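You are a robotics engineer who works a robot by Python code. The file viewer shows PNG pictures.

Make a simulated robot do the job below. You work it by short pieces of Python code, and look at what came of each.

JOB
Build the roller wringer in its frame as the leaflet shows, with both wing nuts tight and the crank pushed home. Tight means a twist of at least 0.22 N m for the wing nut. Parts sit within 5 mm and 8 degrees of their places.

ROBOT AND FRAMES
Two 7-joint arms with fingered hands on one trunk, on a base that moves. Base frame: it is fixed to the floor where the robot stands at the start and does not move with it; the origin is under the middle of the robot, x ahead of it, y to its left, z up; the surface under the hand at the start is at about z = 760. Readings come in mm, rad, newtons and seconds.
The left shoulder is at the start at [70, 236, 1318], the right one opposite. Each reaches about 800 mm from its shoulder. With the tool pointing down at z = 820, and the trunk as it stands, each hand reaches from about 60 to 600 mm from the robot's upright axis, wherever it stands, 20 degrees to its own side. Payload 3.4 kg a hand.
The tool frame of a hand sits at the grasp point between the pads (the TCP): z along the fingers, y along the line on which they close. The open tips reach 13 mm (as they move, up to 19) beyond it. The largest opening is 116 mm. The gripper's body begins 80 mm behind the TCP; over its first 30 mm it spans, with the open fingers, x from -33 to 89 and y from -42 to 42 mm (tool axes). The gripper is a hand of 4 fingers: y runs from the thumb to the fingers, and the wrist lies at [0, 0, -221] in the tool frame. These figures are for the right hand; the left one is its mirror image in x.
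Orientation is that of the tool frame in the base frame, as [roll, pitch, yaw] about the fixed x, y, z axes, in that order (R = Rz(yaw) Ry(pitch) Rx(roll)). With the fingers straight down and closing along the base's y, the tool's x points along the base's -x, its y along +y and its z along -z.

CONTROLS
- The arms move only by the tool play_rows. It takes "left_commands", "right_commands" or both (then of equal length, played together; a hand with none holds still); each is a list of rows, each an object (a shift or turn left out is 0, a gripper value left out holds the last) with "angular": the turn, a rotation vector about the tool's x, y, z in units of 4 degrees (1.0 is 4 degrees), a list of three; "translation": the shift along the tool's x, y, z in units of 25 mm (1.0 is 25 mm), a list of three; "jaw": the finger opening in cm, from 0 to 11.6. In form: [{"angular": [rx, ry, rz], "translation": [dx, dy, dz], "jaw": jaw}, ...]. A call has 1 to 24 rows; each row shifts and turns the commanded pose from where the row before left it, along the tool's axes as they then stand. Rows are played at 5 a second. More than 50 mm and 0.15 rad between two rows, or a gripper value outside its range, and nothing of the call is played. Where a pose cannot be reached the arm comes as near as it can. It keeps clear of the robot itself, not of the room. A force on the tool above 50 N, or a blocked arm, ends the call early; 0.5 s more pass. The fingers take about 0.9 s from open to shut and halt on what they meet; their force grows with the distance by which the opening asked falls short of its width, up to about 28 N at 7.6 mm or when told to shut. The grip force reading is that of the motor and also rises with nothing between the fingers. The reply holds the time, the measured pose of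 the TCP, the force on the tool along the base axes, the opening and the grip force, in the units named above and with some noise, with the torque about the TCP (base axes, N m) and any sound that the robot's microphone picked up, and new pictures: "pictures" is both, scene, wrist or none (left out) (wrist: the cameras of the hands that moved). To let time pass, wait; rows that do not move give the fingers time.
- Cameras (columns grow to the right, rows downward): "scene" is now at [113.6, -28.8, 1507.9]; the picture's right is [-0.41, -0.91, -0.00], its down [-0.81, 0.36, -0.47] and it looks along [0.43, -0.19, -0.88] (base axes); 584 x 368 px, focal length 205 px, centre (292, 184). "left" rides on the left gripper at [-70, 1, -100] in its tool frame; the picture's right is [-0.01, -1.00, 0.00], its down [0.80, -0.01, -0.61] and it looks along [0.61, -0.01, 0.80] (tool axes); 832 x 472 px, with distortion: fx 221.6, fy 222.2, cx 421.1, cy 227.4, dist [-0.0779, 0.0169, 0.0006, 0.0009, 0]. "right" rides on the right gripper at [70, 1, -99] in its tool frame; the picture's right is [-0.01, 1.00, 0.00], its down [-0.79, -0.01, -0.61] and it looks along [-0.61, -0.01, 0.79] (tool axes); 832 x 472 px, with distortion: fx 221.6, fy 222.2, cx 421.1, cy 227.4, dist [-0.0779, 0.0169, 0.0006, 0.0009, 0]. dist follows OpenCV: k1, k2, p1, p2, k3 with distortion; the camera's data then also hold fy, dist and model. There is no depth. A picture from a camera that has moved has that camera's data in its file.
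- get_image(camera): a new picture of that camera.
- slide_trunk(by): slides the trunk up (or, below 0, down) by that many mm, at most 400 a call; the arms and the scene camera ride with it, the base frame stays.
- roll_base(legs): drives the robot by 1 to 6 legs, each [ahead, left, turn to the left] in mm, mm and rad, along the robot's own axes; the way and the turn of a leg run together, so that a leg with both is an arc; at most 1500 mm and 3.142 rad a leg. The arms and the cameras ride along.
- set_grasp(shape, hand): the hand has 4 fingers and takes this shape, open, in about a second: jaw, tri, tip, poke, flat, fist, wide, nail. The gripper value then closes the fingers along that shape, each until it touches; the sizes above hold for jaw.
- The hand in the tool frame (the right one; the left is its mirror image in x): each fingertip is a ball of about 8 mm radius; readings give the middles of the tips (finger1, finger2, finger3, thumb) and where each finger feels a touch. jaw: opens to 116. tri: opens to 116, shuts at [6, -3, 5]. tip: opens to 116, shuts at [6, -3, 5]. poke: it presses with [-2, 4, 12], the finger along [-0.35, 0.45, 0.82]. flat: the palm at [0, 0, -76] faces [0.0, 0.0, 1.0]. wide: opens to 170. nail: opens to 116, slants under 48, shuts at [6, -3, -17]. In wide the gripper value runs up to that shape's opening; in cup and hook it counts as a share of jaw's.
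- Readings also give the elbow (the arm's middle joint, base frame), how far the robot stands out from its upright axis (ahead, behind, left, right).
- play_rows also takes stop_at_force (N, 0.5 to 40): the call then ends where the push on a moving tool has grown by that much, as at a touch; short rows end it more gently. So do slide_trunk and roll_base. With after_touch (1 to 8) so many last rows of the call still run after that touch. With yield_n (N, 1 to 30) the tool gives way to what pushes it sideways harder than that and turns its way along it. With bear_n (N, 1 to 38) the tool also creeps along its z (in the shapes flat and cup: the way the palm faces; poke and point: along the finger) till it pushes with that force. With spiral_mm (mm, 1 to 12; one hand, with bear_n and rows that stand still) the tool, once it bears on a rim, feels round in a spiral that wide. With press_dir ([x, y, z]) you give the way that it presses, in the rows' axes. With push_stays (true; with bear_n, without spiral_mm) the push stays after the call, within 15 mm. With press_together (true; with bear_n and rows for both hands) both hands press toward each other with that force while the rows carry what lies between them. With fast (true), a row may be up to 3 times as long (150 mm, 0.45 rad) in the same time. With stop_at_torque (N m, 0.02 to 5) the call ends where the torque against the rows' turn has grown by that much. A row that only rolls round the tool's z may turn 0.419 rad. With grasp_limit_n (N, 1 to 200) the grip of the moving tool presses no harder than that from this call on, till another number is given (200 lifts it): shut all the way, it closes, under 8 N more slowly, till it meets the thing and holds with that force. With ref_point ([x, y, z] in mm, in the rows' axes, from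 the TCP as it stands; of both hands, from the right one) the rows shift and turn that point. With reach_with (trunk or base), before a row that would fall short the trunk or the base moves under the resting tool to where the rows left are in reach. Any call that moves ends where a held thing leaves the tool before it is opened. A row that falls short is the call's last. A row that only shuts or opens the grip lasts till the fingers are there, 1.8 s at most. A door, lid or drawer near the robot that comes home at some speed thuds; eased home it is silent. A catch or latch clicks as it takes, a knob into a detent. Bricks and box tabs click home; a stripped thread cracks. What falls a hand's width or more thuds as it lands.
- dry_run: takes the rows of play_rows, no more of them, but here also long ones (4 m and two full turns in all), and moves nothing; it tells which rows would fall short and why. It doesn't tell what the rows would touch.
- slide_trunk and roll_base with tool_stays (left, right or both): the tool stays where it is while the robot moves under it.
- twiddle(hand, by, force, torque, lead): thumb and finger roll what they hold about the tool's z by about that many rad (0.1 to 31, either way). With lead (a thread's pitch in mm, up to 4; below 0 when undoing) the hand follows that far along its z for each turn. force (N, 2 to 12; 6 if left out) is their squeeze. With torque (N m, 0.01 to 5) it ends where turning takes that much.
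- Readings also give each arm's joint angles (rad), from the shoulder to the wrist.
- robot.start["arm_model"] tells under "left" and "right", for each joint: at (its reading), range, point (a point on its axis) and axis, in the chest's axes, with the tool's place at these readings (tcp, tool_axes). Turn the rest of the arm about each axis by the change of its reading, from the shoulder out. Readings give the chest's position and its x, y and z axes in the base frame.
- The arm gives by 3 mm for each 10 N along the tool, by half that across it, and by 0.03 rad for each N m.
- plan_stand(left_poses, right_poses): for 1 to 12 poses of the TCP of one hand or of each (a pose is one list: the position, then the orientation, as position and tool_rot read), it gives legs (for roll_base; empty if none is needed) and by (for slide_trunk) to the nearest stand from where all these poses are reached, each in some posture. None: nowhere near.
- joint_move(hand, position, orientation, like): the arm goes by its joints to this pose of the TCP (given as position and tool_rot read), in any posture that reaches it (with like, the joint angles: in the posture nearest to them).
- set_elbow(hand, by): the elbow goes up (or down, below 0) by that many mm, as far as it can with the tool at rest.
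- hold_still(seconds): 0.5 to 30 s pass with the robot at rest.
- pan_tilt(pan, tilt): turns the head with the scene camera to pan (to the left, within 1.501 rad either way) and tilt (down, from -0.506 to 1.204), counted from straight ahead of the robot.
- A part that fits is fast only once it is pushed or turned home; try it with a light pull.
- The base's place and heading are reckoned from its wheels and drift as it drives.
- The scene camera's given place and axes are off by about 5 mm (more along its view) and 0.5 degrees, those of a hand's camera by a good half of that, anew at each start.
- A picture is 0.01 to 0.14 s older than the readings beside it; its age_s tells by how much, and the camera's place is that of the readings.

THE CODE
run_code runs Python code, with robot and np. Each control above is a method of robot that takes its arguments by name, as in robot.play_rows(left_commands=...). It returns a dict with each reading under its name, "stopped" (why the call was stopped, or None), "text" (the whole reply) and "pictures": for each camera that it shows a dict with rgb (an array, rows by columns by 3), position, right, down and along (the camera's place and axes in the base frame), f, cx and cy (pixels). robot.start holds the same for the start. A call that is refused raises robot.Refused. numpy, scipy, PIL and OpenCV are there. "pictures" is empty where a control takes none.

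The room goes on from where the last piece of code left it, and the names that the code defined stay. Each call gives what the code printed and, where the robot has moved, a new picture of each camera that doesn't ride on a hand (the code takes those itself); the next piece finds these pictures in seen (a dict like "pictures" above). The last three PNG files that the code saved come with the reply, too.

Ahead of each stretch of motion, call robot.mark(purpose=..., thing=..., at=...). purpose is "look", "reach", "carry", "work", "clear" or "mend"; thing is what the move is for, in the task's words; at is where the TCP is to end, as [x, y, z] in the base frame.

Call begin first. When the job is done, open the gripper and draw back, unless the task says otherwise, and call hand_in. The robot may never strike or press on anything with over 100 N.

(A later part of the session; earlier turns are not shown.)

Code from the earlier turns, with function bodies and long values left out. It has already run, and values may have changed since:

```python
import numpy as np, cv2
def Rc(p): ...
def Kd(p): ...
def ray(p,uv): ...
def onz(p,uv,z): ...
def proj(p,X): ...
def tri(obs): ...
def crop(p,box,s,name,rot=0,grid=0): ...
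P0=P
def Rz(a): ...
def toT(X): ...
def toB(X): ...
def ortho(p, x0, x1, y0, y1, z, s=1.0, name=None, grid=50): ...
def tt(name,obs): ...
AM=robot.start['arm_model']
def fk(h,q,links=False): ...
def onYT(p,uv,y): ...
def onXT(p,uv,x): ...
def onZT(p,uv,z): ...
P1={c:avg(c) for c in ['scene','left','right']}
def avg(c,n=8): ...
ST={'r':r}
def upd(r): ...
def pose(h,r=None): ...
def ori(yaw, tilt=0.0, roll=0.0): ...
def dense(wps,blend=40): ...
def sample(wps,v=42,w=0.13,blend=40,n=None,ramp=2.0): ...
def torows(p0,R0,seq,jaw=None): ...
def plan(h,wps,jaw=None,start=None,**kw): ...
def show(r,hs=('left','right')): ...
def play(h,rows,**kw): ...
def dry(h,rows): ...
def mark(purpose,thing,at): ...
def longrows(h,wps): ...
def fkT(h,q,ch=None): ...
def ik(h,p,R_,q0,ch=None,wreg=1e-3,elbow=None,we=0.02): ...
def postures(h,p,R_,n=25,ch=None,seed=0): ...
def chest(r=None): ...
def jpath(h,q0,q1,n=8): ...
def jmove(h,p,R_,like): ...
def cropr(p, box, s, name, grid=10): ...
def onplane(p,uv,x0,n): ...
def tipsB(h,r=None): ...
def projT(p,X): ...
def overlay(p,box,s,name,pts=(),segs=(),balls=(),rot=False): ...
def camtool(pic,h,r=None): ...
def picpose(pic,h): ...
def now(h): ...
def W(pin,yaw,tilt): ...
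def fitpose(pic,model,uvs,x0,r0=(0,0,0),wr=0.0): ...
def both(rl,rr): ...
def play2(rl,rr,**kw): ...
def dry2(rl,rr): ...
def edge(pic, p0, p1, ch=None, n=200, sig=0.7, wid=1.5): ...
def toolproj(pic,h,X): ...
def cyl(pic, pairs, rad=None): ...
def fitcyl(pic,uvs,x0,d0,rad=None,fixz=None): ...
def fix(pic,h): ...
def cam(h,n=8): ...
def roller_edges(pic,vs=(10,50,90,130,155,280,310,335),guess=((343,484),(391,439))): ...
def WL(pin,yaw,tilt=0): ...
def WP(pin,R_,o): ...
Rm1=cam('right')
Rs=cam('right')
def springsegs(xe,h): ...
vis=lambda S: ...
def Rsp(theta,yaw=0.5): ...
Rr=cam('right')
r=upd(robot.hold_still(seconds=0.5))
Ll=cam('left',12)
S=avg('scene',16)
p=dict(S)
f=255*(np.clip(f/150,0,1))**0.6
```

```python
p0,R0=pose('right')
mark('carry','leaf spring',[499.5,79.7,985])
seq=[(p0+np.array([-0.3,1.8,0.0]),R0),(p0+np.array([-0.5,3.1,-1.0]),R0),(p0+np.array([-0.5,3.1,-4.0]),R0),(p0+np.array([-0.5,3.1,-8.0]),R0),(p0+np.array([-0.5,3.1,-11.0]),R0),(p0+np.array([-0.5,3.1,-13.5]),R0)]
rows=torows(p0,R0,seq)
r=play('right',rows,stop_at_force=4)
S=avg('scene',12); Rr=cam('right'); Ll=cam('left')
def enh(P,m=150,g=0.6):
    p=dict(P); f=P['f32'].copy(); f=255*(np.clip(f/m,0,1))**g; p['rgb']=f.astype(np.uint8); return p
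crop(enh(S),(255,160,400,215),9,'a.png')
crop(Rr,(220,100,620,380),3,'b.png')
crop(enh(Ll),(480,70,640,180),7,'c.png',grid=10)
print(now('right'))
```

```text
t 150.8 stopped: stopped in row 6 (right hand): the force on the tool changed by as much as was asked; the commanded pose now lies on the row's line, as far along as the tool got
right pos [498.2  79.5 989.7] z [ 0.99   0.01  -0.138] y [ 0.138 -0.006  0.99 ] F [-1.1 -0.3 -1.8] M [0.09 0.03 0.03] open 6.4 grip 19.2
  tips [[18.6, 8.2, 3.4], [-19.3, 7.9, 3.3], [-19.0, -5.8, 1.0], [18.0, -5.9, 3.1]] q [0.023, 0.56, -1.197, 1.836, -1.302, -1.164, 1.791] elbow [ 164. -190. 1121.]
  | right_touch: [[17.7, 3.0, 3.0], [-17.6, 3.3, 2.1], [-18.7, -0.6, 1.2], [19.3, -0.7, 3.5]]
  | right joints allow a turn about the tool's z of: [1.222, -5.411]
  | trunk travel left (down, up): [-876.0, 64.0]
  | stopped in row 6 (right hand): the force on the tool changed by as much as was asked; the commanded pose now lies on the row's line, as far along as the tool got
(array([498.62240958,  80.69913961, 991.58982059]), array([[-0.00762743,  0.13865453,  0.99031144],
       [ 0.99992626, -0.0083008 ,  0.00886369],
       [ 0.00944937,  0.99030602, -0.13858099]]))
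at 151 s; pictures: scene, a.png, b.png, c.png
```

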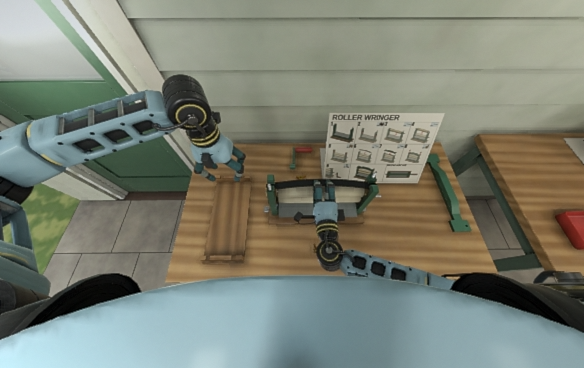

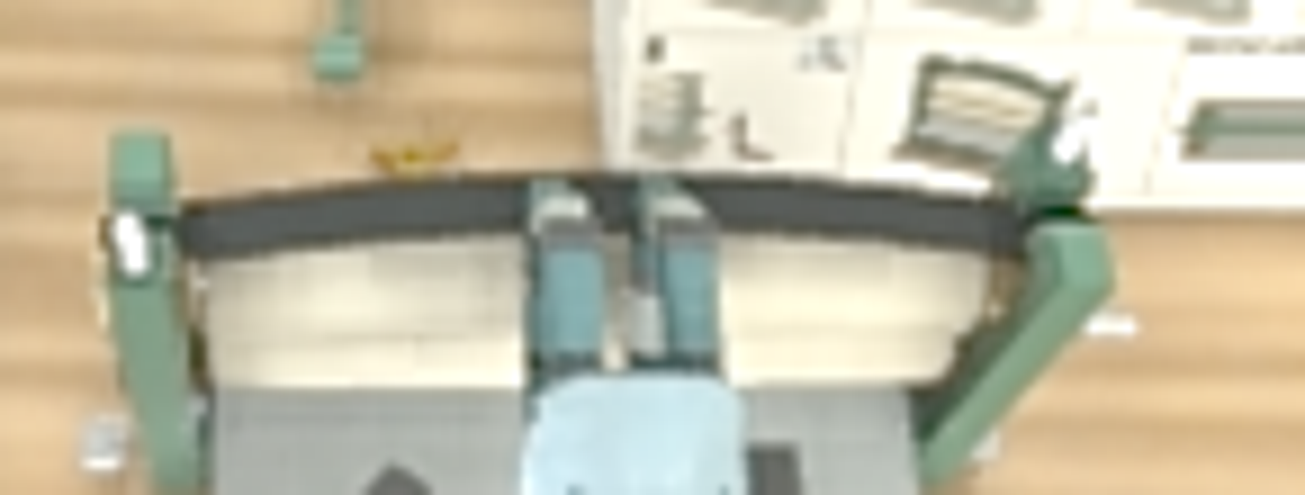

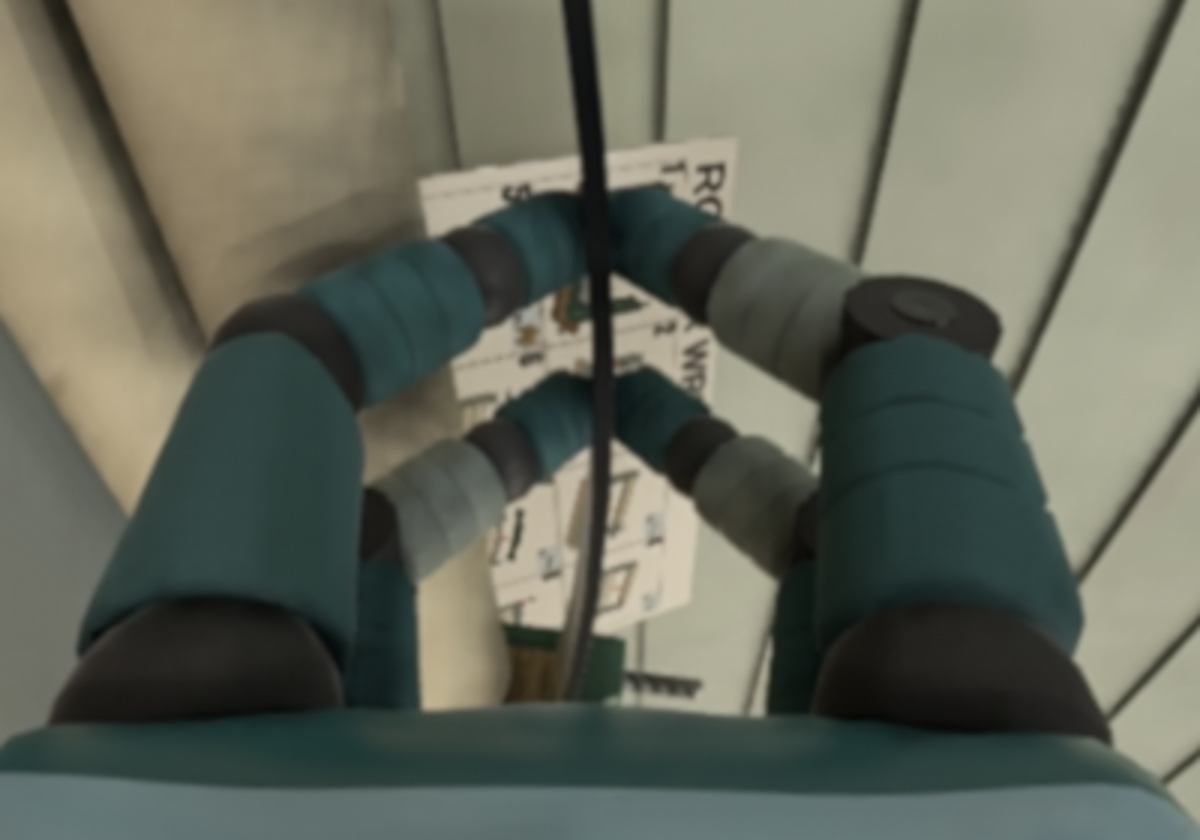

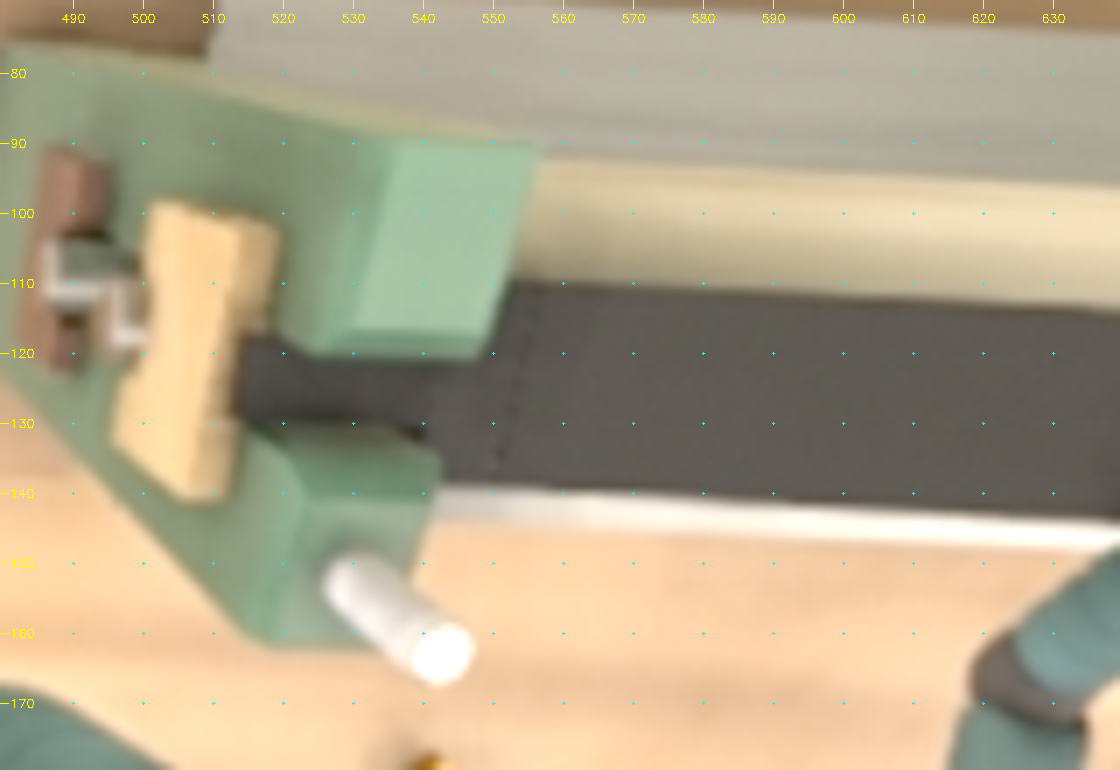

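```python
p0,R0=pose('right')
mark('clear','leaf spring',[425,79,1000])
seq=[(p0+np.array(d),R0) for d in [(-0.5,0,0),(-2.5,0,0),(-6,0,-0.5),(-14,0,-1),(-30,0,-1),(-52,0,2),(-70,0,9)]]
rows=torows(p0,R0,seq,[1.0,1.4,1.8,2.0,2.2,2.6,3.0])
dry('right',rows)
```

```text
7 rows: every row is in reach
right fingertips at the last pose, as now bent (base frame): [[436.0, -87.0, 1006.0], [421.0, -121.0, 1006.0], [417.0, -120.0, 993.0], [434.0, -87.0, 992.0]]
at 151 s; pictures: scene
```

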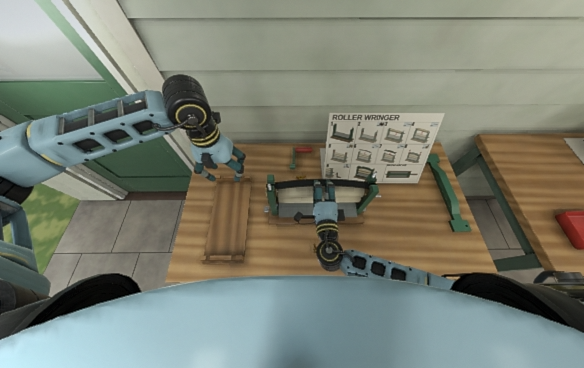

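```python
r=play('right',rows,grasp_limit_n=200)
S=avg('scene',12); Rr=cam('right'); Ll=cam('left')
crop(enh(S),(255,160,400,215),9,'a.png')
crop(Rr,(220,40,620,380),3,'b.png')
crop(enh(Ll),(480,70,760,200),5,'c.png',grid=10)
print(now('right'))
```

```text
t 152.8 stopped: None
right pos [430.2  77.9 998.3] z [ 0.99   0.012 -0.142] y [ 0.142 -0.     0.99 ] F [ 0.3 -0.5 -0.1] M [-0.01 -0.    0.01] open 29.9 grip 0.0
  tips [[18.6, 23.0, 4.8], [-19.1, 22.8, 4.7], [-19.0, -23.1, 4.0], [18.3, -22.6, 4.9]] q [-0.113, 0.614, -1.265, 1.953, -1.429, -1.274, 1.782] elbow [ 132. -203. 1131.]
  | right joints allow a turn about the tool's z of: [1.222, -4.887]
  | trunk travel left (down, up): [-876.0, 64.0]
(array([ 431.12760763,   80.49452382, 1001.69945486]), array([[-0.01004892,  0.13839963,  0.99032548],
       [ 0.99994227, -0.00237718,  0.01047871],
       [ 0.00380443,  0.99037361, -0.13836776]]))
at 153 s; pictures: scene, a.png, b.png, c.png
```

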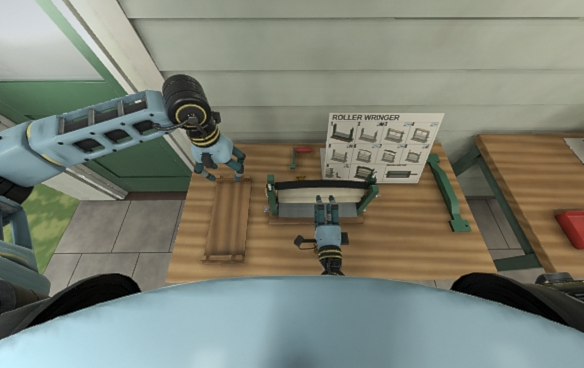

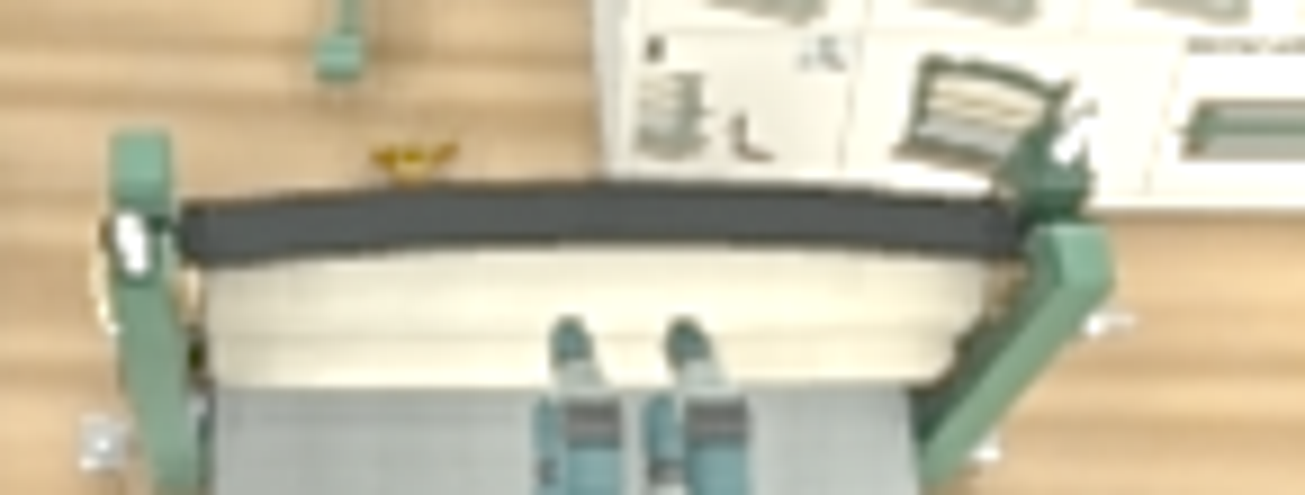

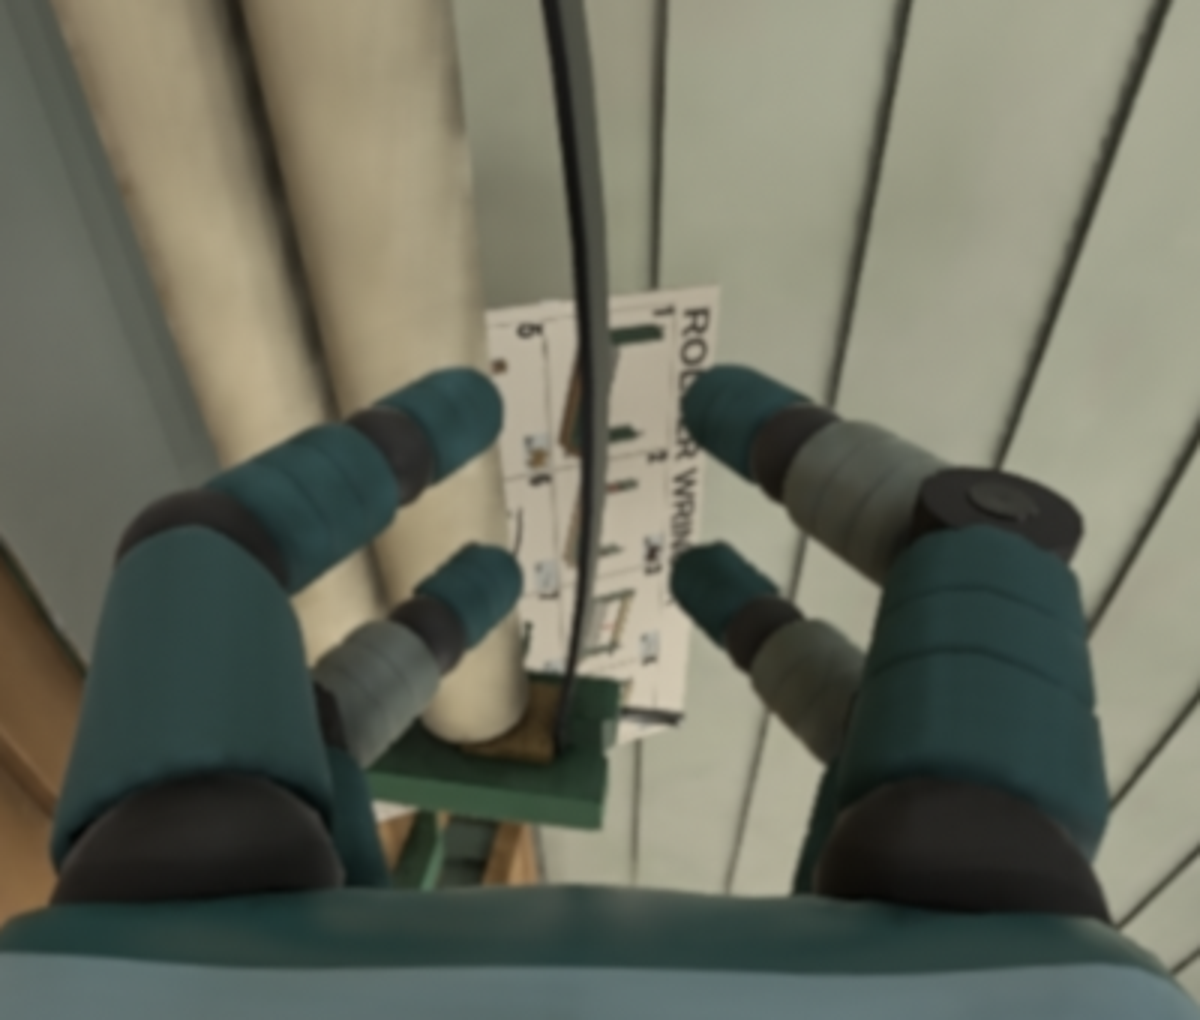

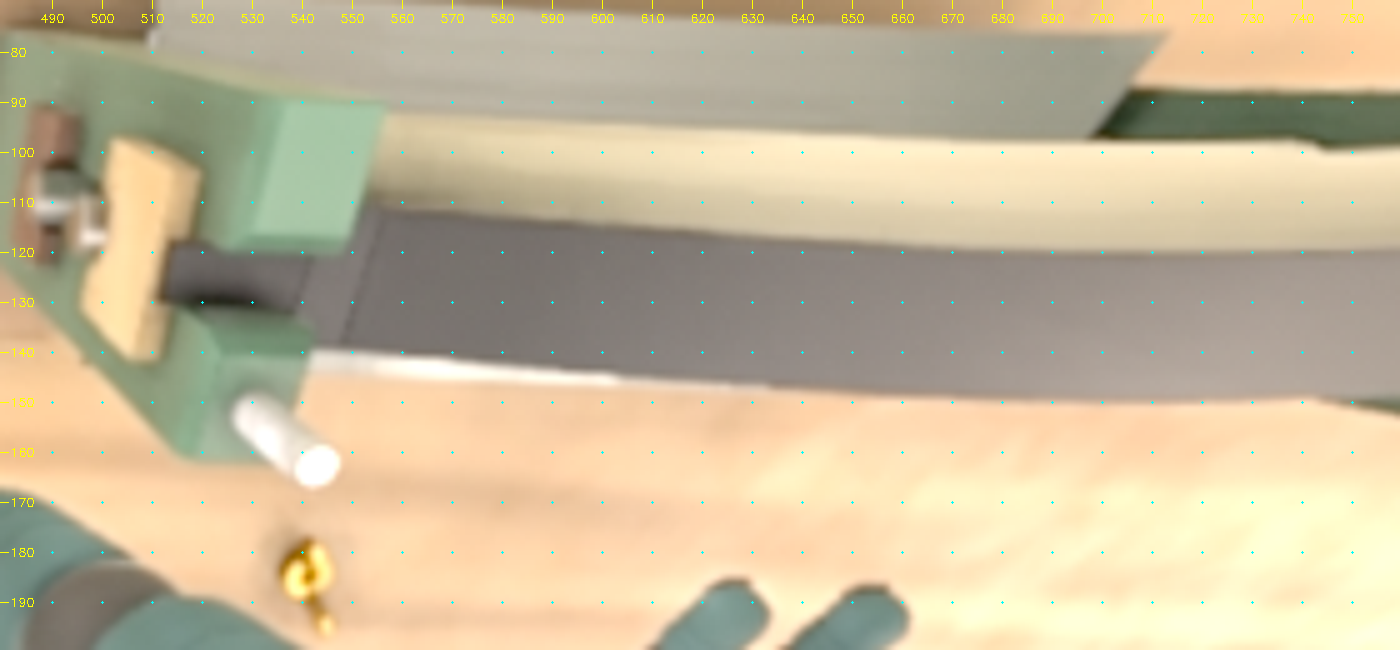

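```python
crop(enh(Rr,150,0.7),(330,250,460,330),10,'a.png',grid=10)
crop(S,(410,140,490,245),10,'b.png',grid=10)
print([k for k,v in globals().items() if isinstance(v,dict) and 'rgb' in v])
print({k:list(v.keys()) for k,v in [('P0',P0),('P1',P1)]})
# which stored pictures see the bridge large?
res=[]
for k,v in list(globals().items()):
    c=[]
    if isinstance(v,dict) and 'rgb' in v: c=[(k,v)]
    elif isinstance(v,dict) and k in('P0','P1'): c=[(k+kk,vv) for kk,vv in v.items()]
    for n,p in c:
        try:
            X=np.array([[425,-520,775],[755,-465,775.]])
            d=(toB(X[0])-p['position'])@np.array(p['along'])
            uv=projT(p,X)
            H,Wd=p['rgb'].shape[:2]
            if d>0 and (uv[:,0]>0).all() and (uv[:,0]<Wd).all() and (uv[:,1]>0).all() and (uv[:,1]<H).all():
                res.append((round(float(np.linalg.norm(uv[0]-uv[1]))),n,toT(p['position']).round(),uv.round().tolist()))
        except Exception as e: pass
for x in sorted(res,key=lambda x:-x[0])[:25]: print(x)
```

```text
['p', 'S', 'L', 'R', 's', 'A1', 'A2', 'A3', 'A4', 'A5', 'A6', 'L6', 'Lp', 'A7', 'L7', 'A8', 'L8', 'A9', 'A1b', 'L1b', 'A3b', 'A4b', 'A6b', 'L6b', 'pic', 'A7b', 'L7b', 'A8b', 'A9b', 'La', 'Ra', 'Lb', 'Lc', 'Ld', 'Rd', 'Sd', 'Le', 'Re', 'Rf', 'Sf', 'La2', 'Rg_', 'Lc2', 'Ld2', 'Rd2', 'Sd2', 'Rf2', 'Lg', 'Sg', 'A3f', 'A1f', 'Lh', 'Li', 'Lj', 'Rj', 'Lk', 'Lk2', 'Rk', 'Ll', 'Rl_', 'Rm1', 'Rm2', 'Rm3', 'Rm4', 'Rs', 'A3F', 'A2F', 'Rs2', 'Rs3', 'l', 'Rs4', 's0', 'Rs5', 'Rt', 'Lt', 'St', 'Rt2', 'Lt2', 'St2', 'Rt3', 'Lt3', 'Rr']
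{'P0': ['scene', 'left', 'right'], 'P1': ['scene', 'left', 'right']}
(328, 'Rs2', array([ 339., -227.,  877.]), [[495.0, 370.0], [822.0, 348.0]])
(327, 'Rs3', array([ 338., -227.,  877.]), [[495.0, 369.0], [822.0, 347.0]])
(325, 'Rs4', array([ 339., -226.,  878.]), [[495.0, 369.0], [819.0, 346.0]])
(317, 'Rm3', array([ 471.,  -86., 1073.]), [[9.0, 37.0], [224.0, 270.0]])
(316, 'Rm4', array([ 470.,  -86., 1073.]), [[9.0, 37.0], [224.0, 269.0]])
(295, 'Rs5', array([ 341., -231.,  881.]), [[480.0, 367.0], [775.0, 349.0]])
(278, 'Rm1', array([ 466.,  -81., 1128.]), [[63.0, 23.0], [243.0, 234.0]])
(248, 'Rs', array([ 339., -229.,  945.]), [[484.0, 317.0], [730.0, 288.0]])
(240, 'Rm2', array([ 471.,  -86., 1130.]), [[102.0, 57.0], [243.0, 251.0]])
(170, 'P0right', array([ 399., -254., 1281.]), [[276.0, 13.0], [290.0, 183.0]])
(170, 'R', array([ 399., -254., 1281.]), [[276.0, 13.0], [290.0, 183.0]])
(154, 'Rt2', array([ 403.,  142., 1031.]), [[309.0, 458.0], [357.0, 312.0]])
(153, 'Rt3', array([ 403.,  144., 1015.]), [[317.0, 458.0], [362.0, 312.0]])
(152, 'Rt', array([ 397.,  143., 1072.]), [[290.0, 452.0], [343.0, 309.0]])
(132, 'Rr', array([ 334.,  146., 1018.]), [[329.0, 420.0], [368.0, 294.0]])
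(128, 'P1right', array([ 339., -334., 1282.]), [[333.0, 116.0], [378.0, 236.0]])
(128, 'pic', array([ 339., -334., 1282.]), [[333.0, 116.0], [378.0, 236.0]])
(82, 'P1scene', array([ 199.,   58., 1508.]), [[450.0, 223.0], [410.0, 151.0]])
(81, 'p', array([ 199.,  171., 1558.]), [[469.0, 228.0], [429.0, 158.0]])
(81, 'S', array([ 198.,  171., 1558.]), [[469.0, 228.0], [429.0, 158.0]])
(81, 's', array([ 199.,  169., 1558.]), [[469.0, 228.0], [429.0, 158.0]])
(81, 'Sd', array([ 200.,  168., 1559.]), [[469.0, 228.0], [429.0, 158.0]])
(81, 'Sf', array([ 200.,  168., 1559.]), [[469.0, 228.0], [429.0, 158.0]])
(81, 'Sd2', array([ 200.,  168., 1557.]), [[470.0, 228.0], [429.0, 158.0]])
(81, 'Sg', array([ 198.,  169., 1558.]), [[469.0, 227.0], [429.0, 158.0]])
at 153 s; pictures: a.png, b.png
```

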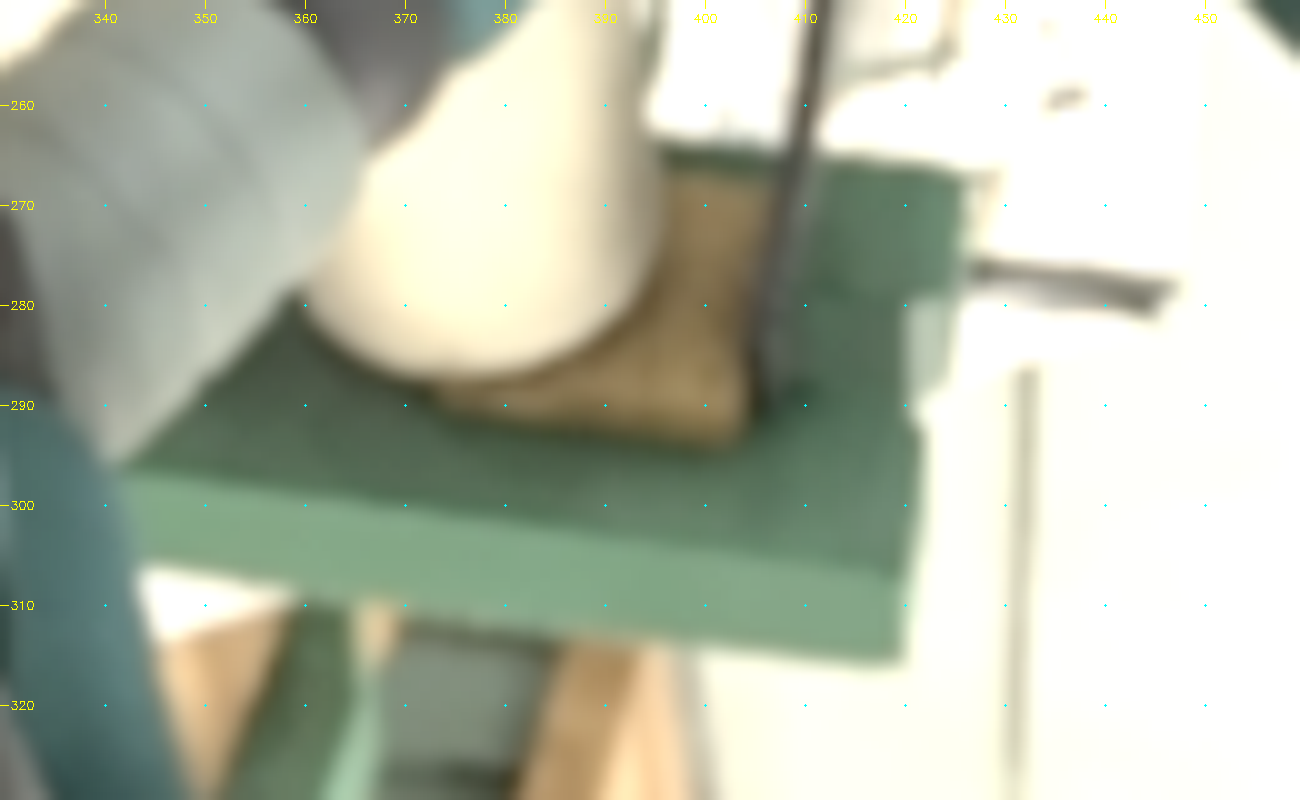

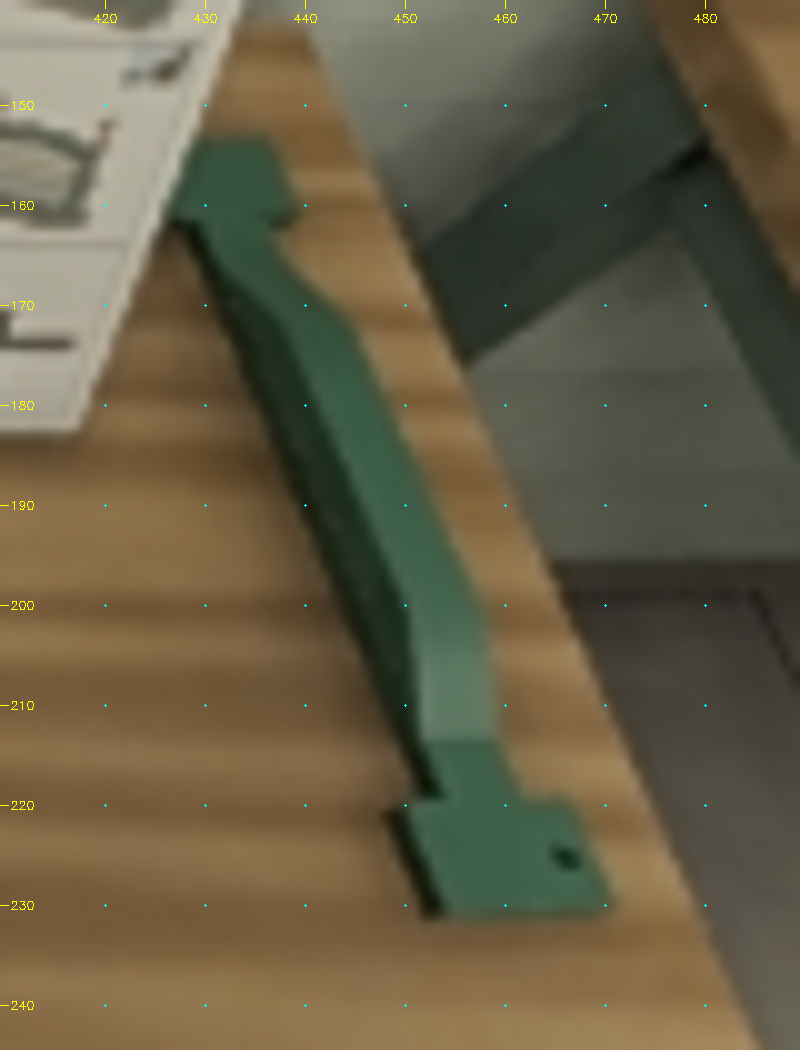

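```python
crop(Rs,(440,220,800,380),4,'a.png',grid=20)
crop(Rm1,(20,0,300,280),4,'b.png',grid=20)
crop(P0['right'],(240,0,340,210),5,'c.png',grid=10)
```

```text
at 153 s; pictures: a.png, b.png, c.png
```

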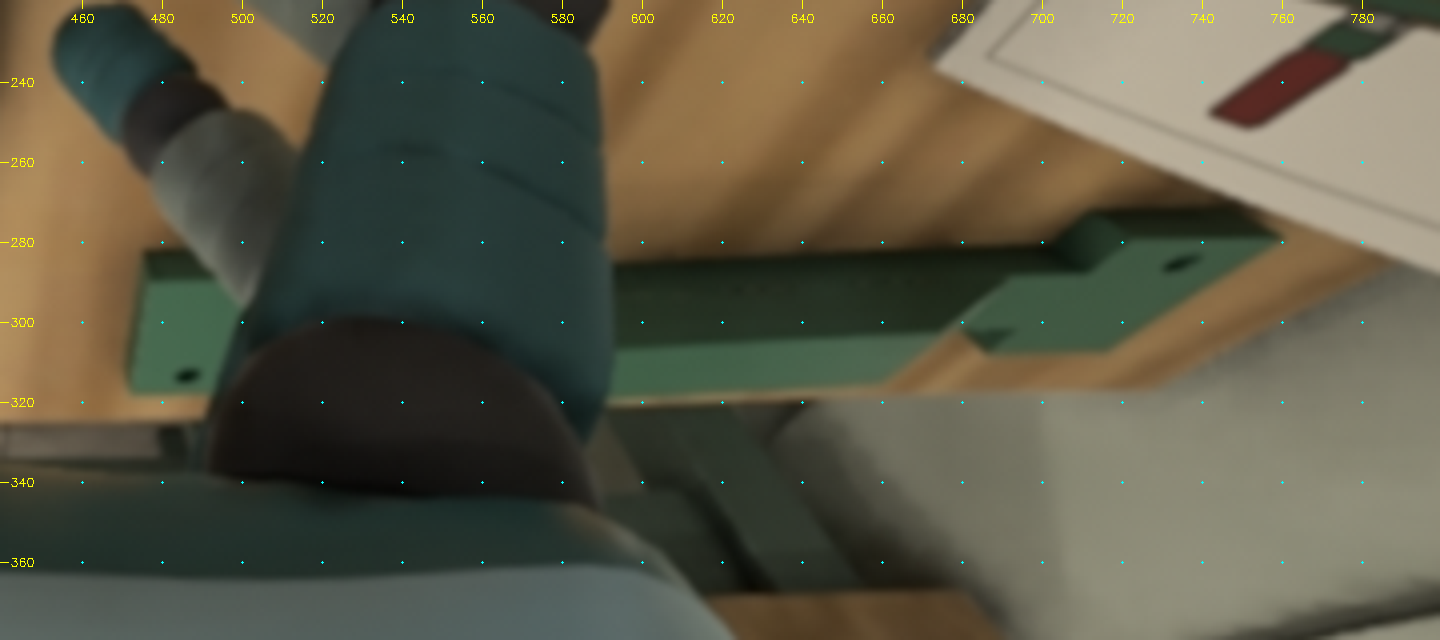

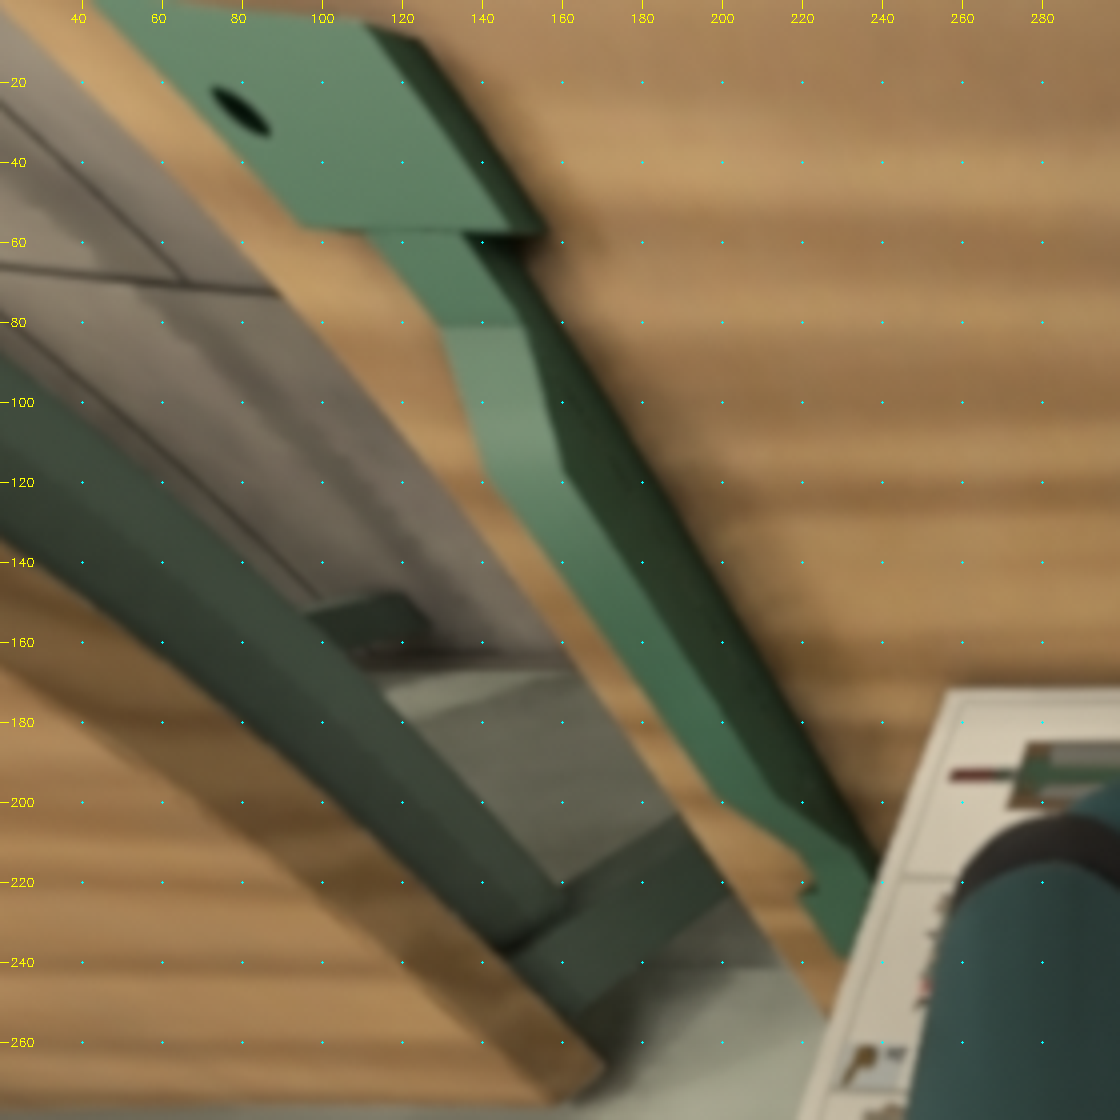

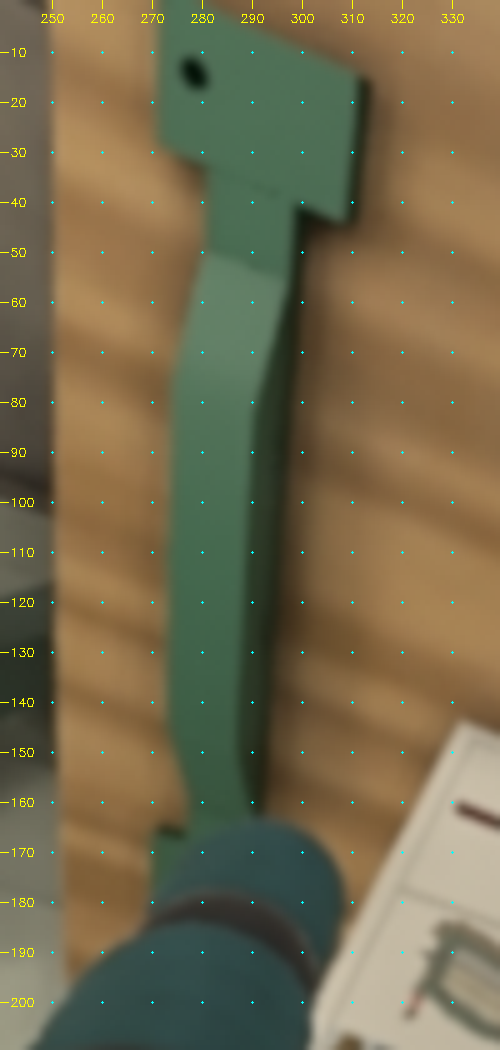

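```python
for n in ['Rs','Rm1','Rm3','Rs2']: print(n, list(globals()[n].keys()))
print(onZT(Rm1,(124,9),760),onZT(Rm1,(156,57),760),onZT(Rs,(475.5,282),760),onZT(Rs,(712,272),760))
for z in (770,772,774):
    print(z,'hole',onZT(Rm1,(79.5,27.3),z).round(1),onZT(Rs,(486.3,313.3),z).round(1),'far',onZT(Rs,(734.5,285.3),z).round(1),'corner',onZT(Rm1,(111,6),z).round(1),onZT(Rm1,(148,57.5),z).round(1),onZT(Rm1,(95,56),z).round(1))
    print('   bar',onZT(Rm1,(150.5,81),z).round(1),onZT(Rm1,(129.5,81),z).round(1), 'farpad',[onZT(Rs,uv,z).round(1) for uv in [(720,279),(760,278.5),(717,307.5),(686,307.5)]])
for z in (785,790,795,800):
    print(z,[onZT(Rm1,uv,z).round(1) for uv in [(160.5,117.5),(141,118.5),(214,199.5),(199,199.5)]],[onZT(Rs,uv,z).round(1) for uv in [(679,302.5),(662,316)]])
```

```text
Rs ['position', 'right', 'down', 'along', 'f', 'cx', 'cy', 'fy', 'dist', 'model', 'age_s', 'rgb', 'f32', 'position_sd', 'right_sd', 'down_sd', 'along_sd', 'raw']
Rm1 ['position', 'right', 'down', 'along', 'f', 'cx', 'cy', 'fy', 'dist', 'model', 'age_s', 'rgb', 'f32', 'position_sd', 'right_sd', 'down_sd', 'along_sd', 'raw']
Rm3 ['position', 'right', 'down', 'along', 'f', 'cx', 'cy', 'fy', 'dist', 'model', 'age_s', 'rgb', 'f32', 'position_sd', 'right_sd', 'down_sd', 'along_sd', 'raw']
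Rs2 ['position', 'right', 'down', 'along', 'f', 'cx', 'cy', 'fy', 'dist', 'model', 'age_s', 'rgb', 'f32', 'position_sd', 'right_sd', 'down_sd', 'along_sd', 'raw']
[ 405.39676241 -455.95089894  760.        ] [ 448.66902489 -455.31614986  760.        ] [ 406.90038918 -460.39553375  760.        ] [ 734.41948915 -449.98880436  760.        ]
770 hole [ 426.3 -512.5  770. ] [ 429.3 -518.9  770. ] far [ 767.3 -465.9  770. ] corner [ 405.8 -458.   770. ] [ 449.8 -456.4  770. ] [ 451.4 -523.5  770. ]
   bar [ 475.7 -474.2  770. ] [ 476.2 -504.2  770. ] farpad [array([ 735.9, -452.4,  770. ]), array([ 784.9, -450.9,  770. ]), array([ 791.4, -521.1,  770. ]), array([ 742. , -520.2,  770. ])]
772 hole [ 426.6 -510.1  772. ] [ 428.3 -515.6  772. ] far [ 762.4 -463.2  772. ] corner [ 406.1 -455.9  772. ] [ 449.9 -454.3  772. ] [ 451.4 -521.   772. ]
   bar [ 475.7 -472.   772. ] [ 476.1 -501.8  772. ] farpad [array([ 731.4, -449.8,  772. ]), array([ 779.8, -448.4,  772. ]), array([ 786.2, -517.7,  772. ]), array([ 737.4, -516.8,  772. ])]
774 hole [ 426.8 -507.6  774. ] [ 427.2 -512.2  774. ] far [ 757.5 -460.5  774. ] corner [ 406.5 -453.8  774. ] [ 450.  -452.2  774. ] [ 451.5 -518.6  774. ]
   bar [ 475.6 -469.8  774. ] [ 476.1 -499.5  774. ] farpad [array([ 726.9, -447.3,  774. ]), array([ 774.7, -445.9,  774. ]), array([ 781. , -514.4,  774. ]), array([ 732.8, -513.5,  774. ])]
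785 [array([ 520.6, -478. ,  785. ]), array([ 521.8, -509.6,  785. ]), array([ 663.4, -472.7,  785. ]), array([ 663.2, -504.1,  785. ])] [array([ 687.5, -482.5,  785. ]), array([ 686.8, -516.2,  785. ])]
790 [array([ 519.8, -472.2,  790. ]), array([ 521. , -503.3,  790. ]), array([ 660.5, -467. ,  790. ]), array([ 660.3, -497.9,  790. ])] [array([ 676.6, -474.6,  790. ]), array([ 675.9, -507.2,  790. ])]
795 [array([ 519. , -466.4,  795. ]), array([ 520.2, -497.1,  795. ]), array([ 657.6, -461.3,  795. ]), array([ 657.4, -491.8,  795. ])] [array([ 665.7, -466.7,  795. ]), array([ 665. , -498.3,  795. ])]
800 [array([ 518.2, -460.7,  800. ]), array([ 519.3, -490.8,  800. ]), array([ 654.8, -455.6,  800. ]), array([ 654.6, -485.6,  800. ])] [array([ 654.8, -458.8,  800. ]), array([ 654.2, -489.3,  800. ])]
at 153 s; pictures: none, as the robot has not moved
```

```python
c0,Rc0=chest(); print(c0,Rc0.round(3)); print(np.array(AM['right']['range']).T, np.array(AM['left']['range']).T)
def chat(x,y,dz=0): return (np.array([x+2,y,c0[2]+dz]),Rc0)
print(toT(np.r_[ST['r']['robot x, y, heading'][:2],0]))
ch=chat(180,0)
for name,h,p,R_ in [('bridge pick','right',(590,-483,778),ori(1.5)),('bridge place -90','right',(503.5,76.7,1010),ori(-89.5)),('bridge place +90','right',(503.5,76.7,1010),ori(90.5))]:
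    print(name); postures(h,np.array(p,float),R_,14,ch)
```

```text
[  82.18924366  169.13990726 1369.2       ] [[ 1.    -0.002  0.002]
 [ 0.002  1.     0.   ]
 [-0.002 -0.     1.   ]]
[[-1.15192 -0.40143 -2.56563  0.03491 -2.86234 -2.00713 -3.00197]
 [ 2.96706  2.56563  2.56563  2.51327  2.86234  2.00713  3.00197]] [[-1.15192 -0.40143 -2.56563  0.03491 -2.86234 -2.00713 -3.00197]
 [ 2.96706  2.56563  2.56563  2.51327  2.86234  2.00713  3.00197]]
[ 80.34189874 169.85216898   0.        ]
bridge pick
   [ 0.34  0.39  0.28  0.71 -2.86  1.17  1.03] elbow [ 359. -345. 1143.] margin 0.0
   [ 0.35  0.63 -0.37  0.71 -2.31  1.05  1.24] elbow [ 353. -388. 1166.] margin 0.55
   [ 0.36  0.65 -0.41  0.71  0.87 -1.04 -1.89] elbow [ 354. -390. 1168.] margin 0.68
   [ 0.38  0.68 -0.53  0.71 -2.18  1.01  1.28] elbow [ 356. -396. 1174.] margin 0.68
   [ 0.95  0.14  2.11  0.71 -1.42 -0.85 -2.68] elbow [ 459. -298. 1203.] margin 0.32
   [1.02 0.19 2.32 0.71 1.5  0.77 0.46] elbow [ 465. -308. 1215.] margin 0.25
   [1.02 0.2  2.32 0.71 1.5  0.77 0.46] elbow [ 465. -308. 1216.] margin 0.24
   [ 0.77  0.83 -1.64  0.71 -1.38  0.73  1.36] elbow [ 392. -417. 1222.] margin 0.68
   [ 1.09  0.7  -2.57  0.71 -0.48  0.54  1.12] elbow [ 434. -397. 1247.] margin 0.0
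bridge place -90
   [ 0.4  -0.13 -1.    1.7   0.29 -2.01  1.1 ] elbow [ 368. -176. 1128.] margin 0.0
   [ 0.42 -0.12 -1.01  1.7   0.32 -2.    1.12] elbow [ 372. -179. 1130.] margin 0.01
   [ 0.9   0.07 -1.42  1.7   0.91 -1.73  1.52] elbow [ 467. -224. 1202.] margin 0.28
   [ 1.16  0.08 -1.65  1.7  -1.99  1.52 -1.5 ] elbow [ 501. -227. 1259.] margin 0.48
   [ 1.34  0.05 -1.8   1.7  -1.84  1.37 -1.45] elbow [ 515. -220. 1300.] margin 0.45
   [ 1.58 -0.03 -2.    1.7   1.52 -1.14  1.73] elbow [ 522. -199. 1360.] margin 0.37
   [ 1.96 -0.28 -2.3   1.7   1.98 -0.74  1.64] elbow [ 495. -137. 1448.] margin 0.12
bridge place +90
   [ 0.69  0.02 -1.24  1.7   0.69 -1.87 -1.76] elbow [ 431. -212. 1164.] margin 0.14
   [ 1.26  0.07 -1.73  1.7  -1.9   1.44  1.67] elbow [ 510. -224. 1281.] margin 0.47
   [ 2.06 -0.38 -2.38  1.7  -0.96  0.63  1.55] elbow [ 477. -114. 1468.] margin 0.02
at 153 s; pictures: none, as the robot has not moved
```

```python
q0=np.array(ST['r']['right_joint angles'])
shift=np.array([100,-170,0.])
hov=np.array([590,-483,885.])
Rb=ori(1.5)
qg,e=ik('right',hov-shift,Rb,np.array([0.5,0.7,-0.8,1.1,-2.0,1.1,1.3]))
print(qg.round(2),e,fkT('right',qg)[2][3].round())
HP=np.array([[x,y,z] for x in(-30,30) for y,z in[(-30,13),(30,13),(-65,-26),(65,-26),(-42,-110),(42,-110)]]+[[89,0,-100],[89,20,-90],[89,-20,-90]],float)
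def clear_frame(P):
    # distance to the frame's bounding boxes
    out=[]
    for lo,hi in [((470,-112,760),(540,266,1020)),((440,-100,760),(570,250,840)),((495,-150,878),(512,-100,895))]:
        d=np.maximum(np.maximum(np.array(lo)-P,P-np.array(hi)),0); out.append(np.linalg.norm(d,axis=1).min())
    return min(out)
for t in np.linspace(0,1,11):
    q=q0*(1-t)+qg*t; p,R_,pts=fkT('right',q)
    P=p+HP@R_.T
    print(round(t,1),p.round(),R_[:,2].round(2),R_[:,0].round(2),'clear',round(clear_frame(P)),'minz',P[:,2].min().round(),'elbow',pts[3].round())
```

```text
[ 0.27  1.05 -0.6   1.29 -2.    1.18  1.57] 0.0014637162958068383 [ 213. -295. 1232.]
0.0 [ 428.   79. 1001.] [ 0.99  0.01 -0.14] [-0.01  1.    0.  ] clear 26 minz 940.0 elbow [ 132. -201. 1131.]
0.1 [458.  91. 990.] [ 0.98  0.19 -0.1 ] [-0.2   0.97 -0.13] clear 0 minz 924.0 elbow [ 143. -212. 1137.]
0.2 [482.  94. 971.] [ 0.93  0.35 -0.13] [-0.37  0.89 -0.28] clear 0 minz 904.0 elbow [ 154. -222. 1144.]
0.3 [501.  86. 946.] [ 0.85  0.48 -0.21] [-0.52  0.75 -0.41] clear 0 minz 881.0 elbow [ 164. -233. 1152.]
0.4 [515.  64. 917.] [ 0.77  0.55 -0.33] [-0.64  0.58 -0.51] clear 0 minz 858.0 elbow [ 174. -243. 1161.]
0.5 [527.  27. 888.] [ 0.67  0.56 -0.49] [-0.73  0.4  -0.55] clear 0 minz 840.0 elbow [ 183. -252. 1171.]
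0.6 [534. -26. 863.] [ 0.56  0.51 -0.65] [-0.82  0.22 -0.54] clear 0 minz 823.0 elbow [ 191. -262. 1182.]
0.7 [535. -92. 848.] [ 0.45  0.41 -0.79] [-0.88  0.08 -0.46] clear 0 minz 812.0 elbow [ 198. -271. 1193.]
0.8 [ 529. -165.  846.] [ 0.32  0.28 -0.91] [-0.94 -0.02 -0.33] clear 0 minz 816.0 elbow [ 204. -279. 1206.]
0.9 [ 514. -241.  858.] [ 0.17  0.13 -0.98] [-0.98 -0.05 -0.18] clear 36 minz 837.0 elbow [ 209. -287. 1219.]
1.0 [ 490. -313.  885.] [ 0.  0. -1.] [-1.   -0.03  0.  ] clear 99 minz 872.0 elbow [ 213. -295. 1232.]
at 153 s; pictures: none, as the robot has not moved
```

```python
def track(h,seq,q0,ch=None,verbose=True,elb=None):
    q=np.array(q0); out=[]
    for i,(p,R_) in enumerate(seq):
        q,e=ik(h,p,R_,q,ch,wreg=1e-2); out.append(q)
        if verbose: print(i,p.round(),q.round(2),'err',round(e,1),'elbow',fkT(h,q,ch)[2][3].round(),'clear',round(clear_frame(p+HP@R_.T)))
    return out
p0,R0=pose('right')
wps=[(np.array([400,-150,985.]),Rsp(70)),(np.array([420,-290,960.]),Rsp(45,25))]
seq=sample([(p0,R0)]+wps)
qs=track('right',seq,q0)
qa=qs[-1]
for t in np.linspace(0,1,11):
    q=qa*(1-t)+qg*t; p,R_,pts=fkT('right',q)
    P=p+HP@R_.T
    print(round(t,1),p.round(),R_[:,2].round(2),R_[:,0].round(2),'clear',round(clear_frame(P)),'minz',P[:,2].min().round(),'elbow',pts[3].round())
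```

```text
0 [429.  68. 998.] [-0.12  0.65 -1.26  1.97 -1.41 -1.26  1.8 ] err 0.0 elbow [ 132. -209. 1136.] clear 24
1 [425.  40. 996.] [-0.14  0.75 -1.24  2.03 -1.38 -1.25  1.84] err 0.0 elbow [ 130. -233. 1153.] clear 27
2 [420.   2. 994.] [-0.16  0.89 -1.22  2.09 -1.34 -1.24  1.9 ] err 0.0 elbow [ 129. -262. 1178.] clear 31
3 [415. -36. 992.] [-0.18  1.03 -1.2   2.14 -1.31 -1.23  1.99] err 0.0 elbow [ 131. -287. 1208.] clear 35
4 [410. -74. 989.] [-0.2   1.17 -1.19  2.16 -1.28 -1.21  2.09] err 0.0 elbow [ 134. -307. 1240.] clear 39
5 [ 405. -112.  987.] [-0.22  1.3  -1.18  2.17 -1.27 -1.19  2.21] err 0.0 elbow [ 140. -322. 1272.] clear 44
6 [ 403. -150.  984.] [-0.23  1.43 -1.18  2.16 -1.26 -1.14  2.33] err 0.0 elbow [ 146. -332. 1304.] clear 46
7 [ 405. -181.  979.] [-0.21  1.57 -1.17  2.14 -1.27 -1.    2.46] err 0.0 elbow [ 156. -339. 1341.] clear 57
8 [ 408. -208.  975.] [-0.2   1.67 -1.15  2.09 -1.34 -0.84  2.59] err 0.0 elbow [ 162. -340. 1369.] clear 74
9 [ 412. -235.  970.] [-0.2   1.74 -1.11  2.01 -1.47 -0.69  2.77] err 0.0 elbow [ 167. -339. 1389.] clear 95
10 [ 416. -263.  965.] [-0.52  1.84 -0.82  1.91 -1.62 -0.64  3.  ] err 0.3 elbow [ 193. -334. 1406.] clear 118
11 [ 419. -283.  961.] [-0.72  1.93 -0.66  1.88 -1.57 -0.66  3.  ] err 13.4 elbow [ 220. -327. 1415.] clear 136
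12 [ 420. -290.  960.] [-0.74  1.95 -0.65  1.87 -1.57 -0.65  3.  ] err 17.8 elbow [ 224. -326. 1417.] clear 140
0.0 [ 418. -284.  959.] [ 0.67  0.23 -0.71] [-0.39  0.92 -0.08] clear 133 minz 926.0 elbow [ 224. -326. 1417.]
0.1 [ 427. -301.  945.] [ 0.64  0.18 -0.75] [-0.47  0.86 -0.19] clear 133 minz 911.0 elbow [ 205. -332. 1405.]
0.2 [ 436. -317.  932.] [ 0.6   0.13 -0.79] [-0.54  0.79 -0.28] clear 138 minz 897.0 elbow [ 189. -337. 1390.]
0.3 [ 444. -331.  920.] [ 0.55  0.08 -0.83] [-0.62  0.71 -0.34] clear 141 minz 886.0 elbow [ 177. -339. 1372.]
0.4 [ 451. -341.  908.] [ 0.49  0.04 -0.87] [-0.7   0.62 -0.37] clear 138 minz 876.0 elbow [ 168. -339. 1351.]
0.5 [ 458. -348.  898.] [ 0.43  0.01 -0.9 ] [-0.77  0.52 -0.36] clear 137 minz 868.0 elbow [ 165. -337. 1330.]
0.6 [ 464. -351.  889.] [ 0.36 -0.02 -0.93] [-0.84  0.42 -0.33] clear 136 minz 863.0 elbow [ 165. -333. 1307.]
0.7 [ 470. -349.  883.] [ 0.28 -0.03 -0.96] [-0.91  0.32 -0.27] clear 133 minz 860.0 elbow [ 171. -326. 1286.]
0.8 [ 477. -342.  879.] [ 0.19 -0.03 -0.98] [-0.96  0.21 -0.19] clear 127 minz 860.0 elbow [ 181. -318. 1265.]
0.9 [ 483. -330.  880.] [ 0.1  -0.02 -0.99] [-0.99  0.1  -0.1 ] clear 118 minz 864.0 elbow [ 195. -307. 1247.]
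1.0 [ 490. -313.  885.] [ 0.  0. -1.] [-1.   -0.03  0.  ] clear 99 minz 872.0 elbow [ 213. -295. 1232.]
at 153 s; pictures: none, as the robot has not moved
```

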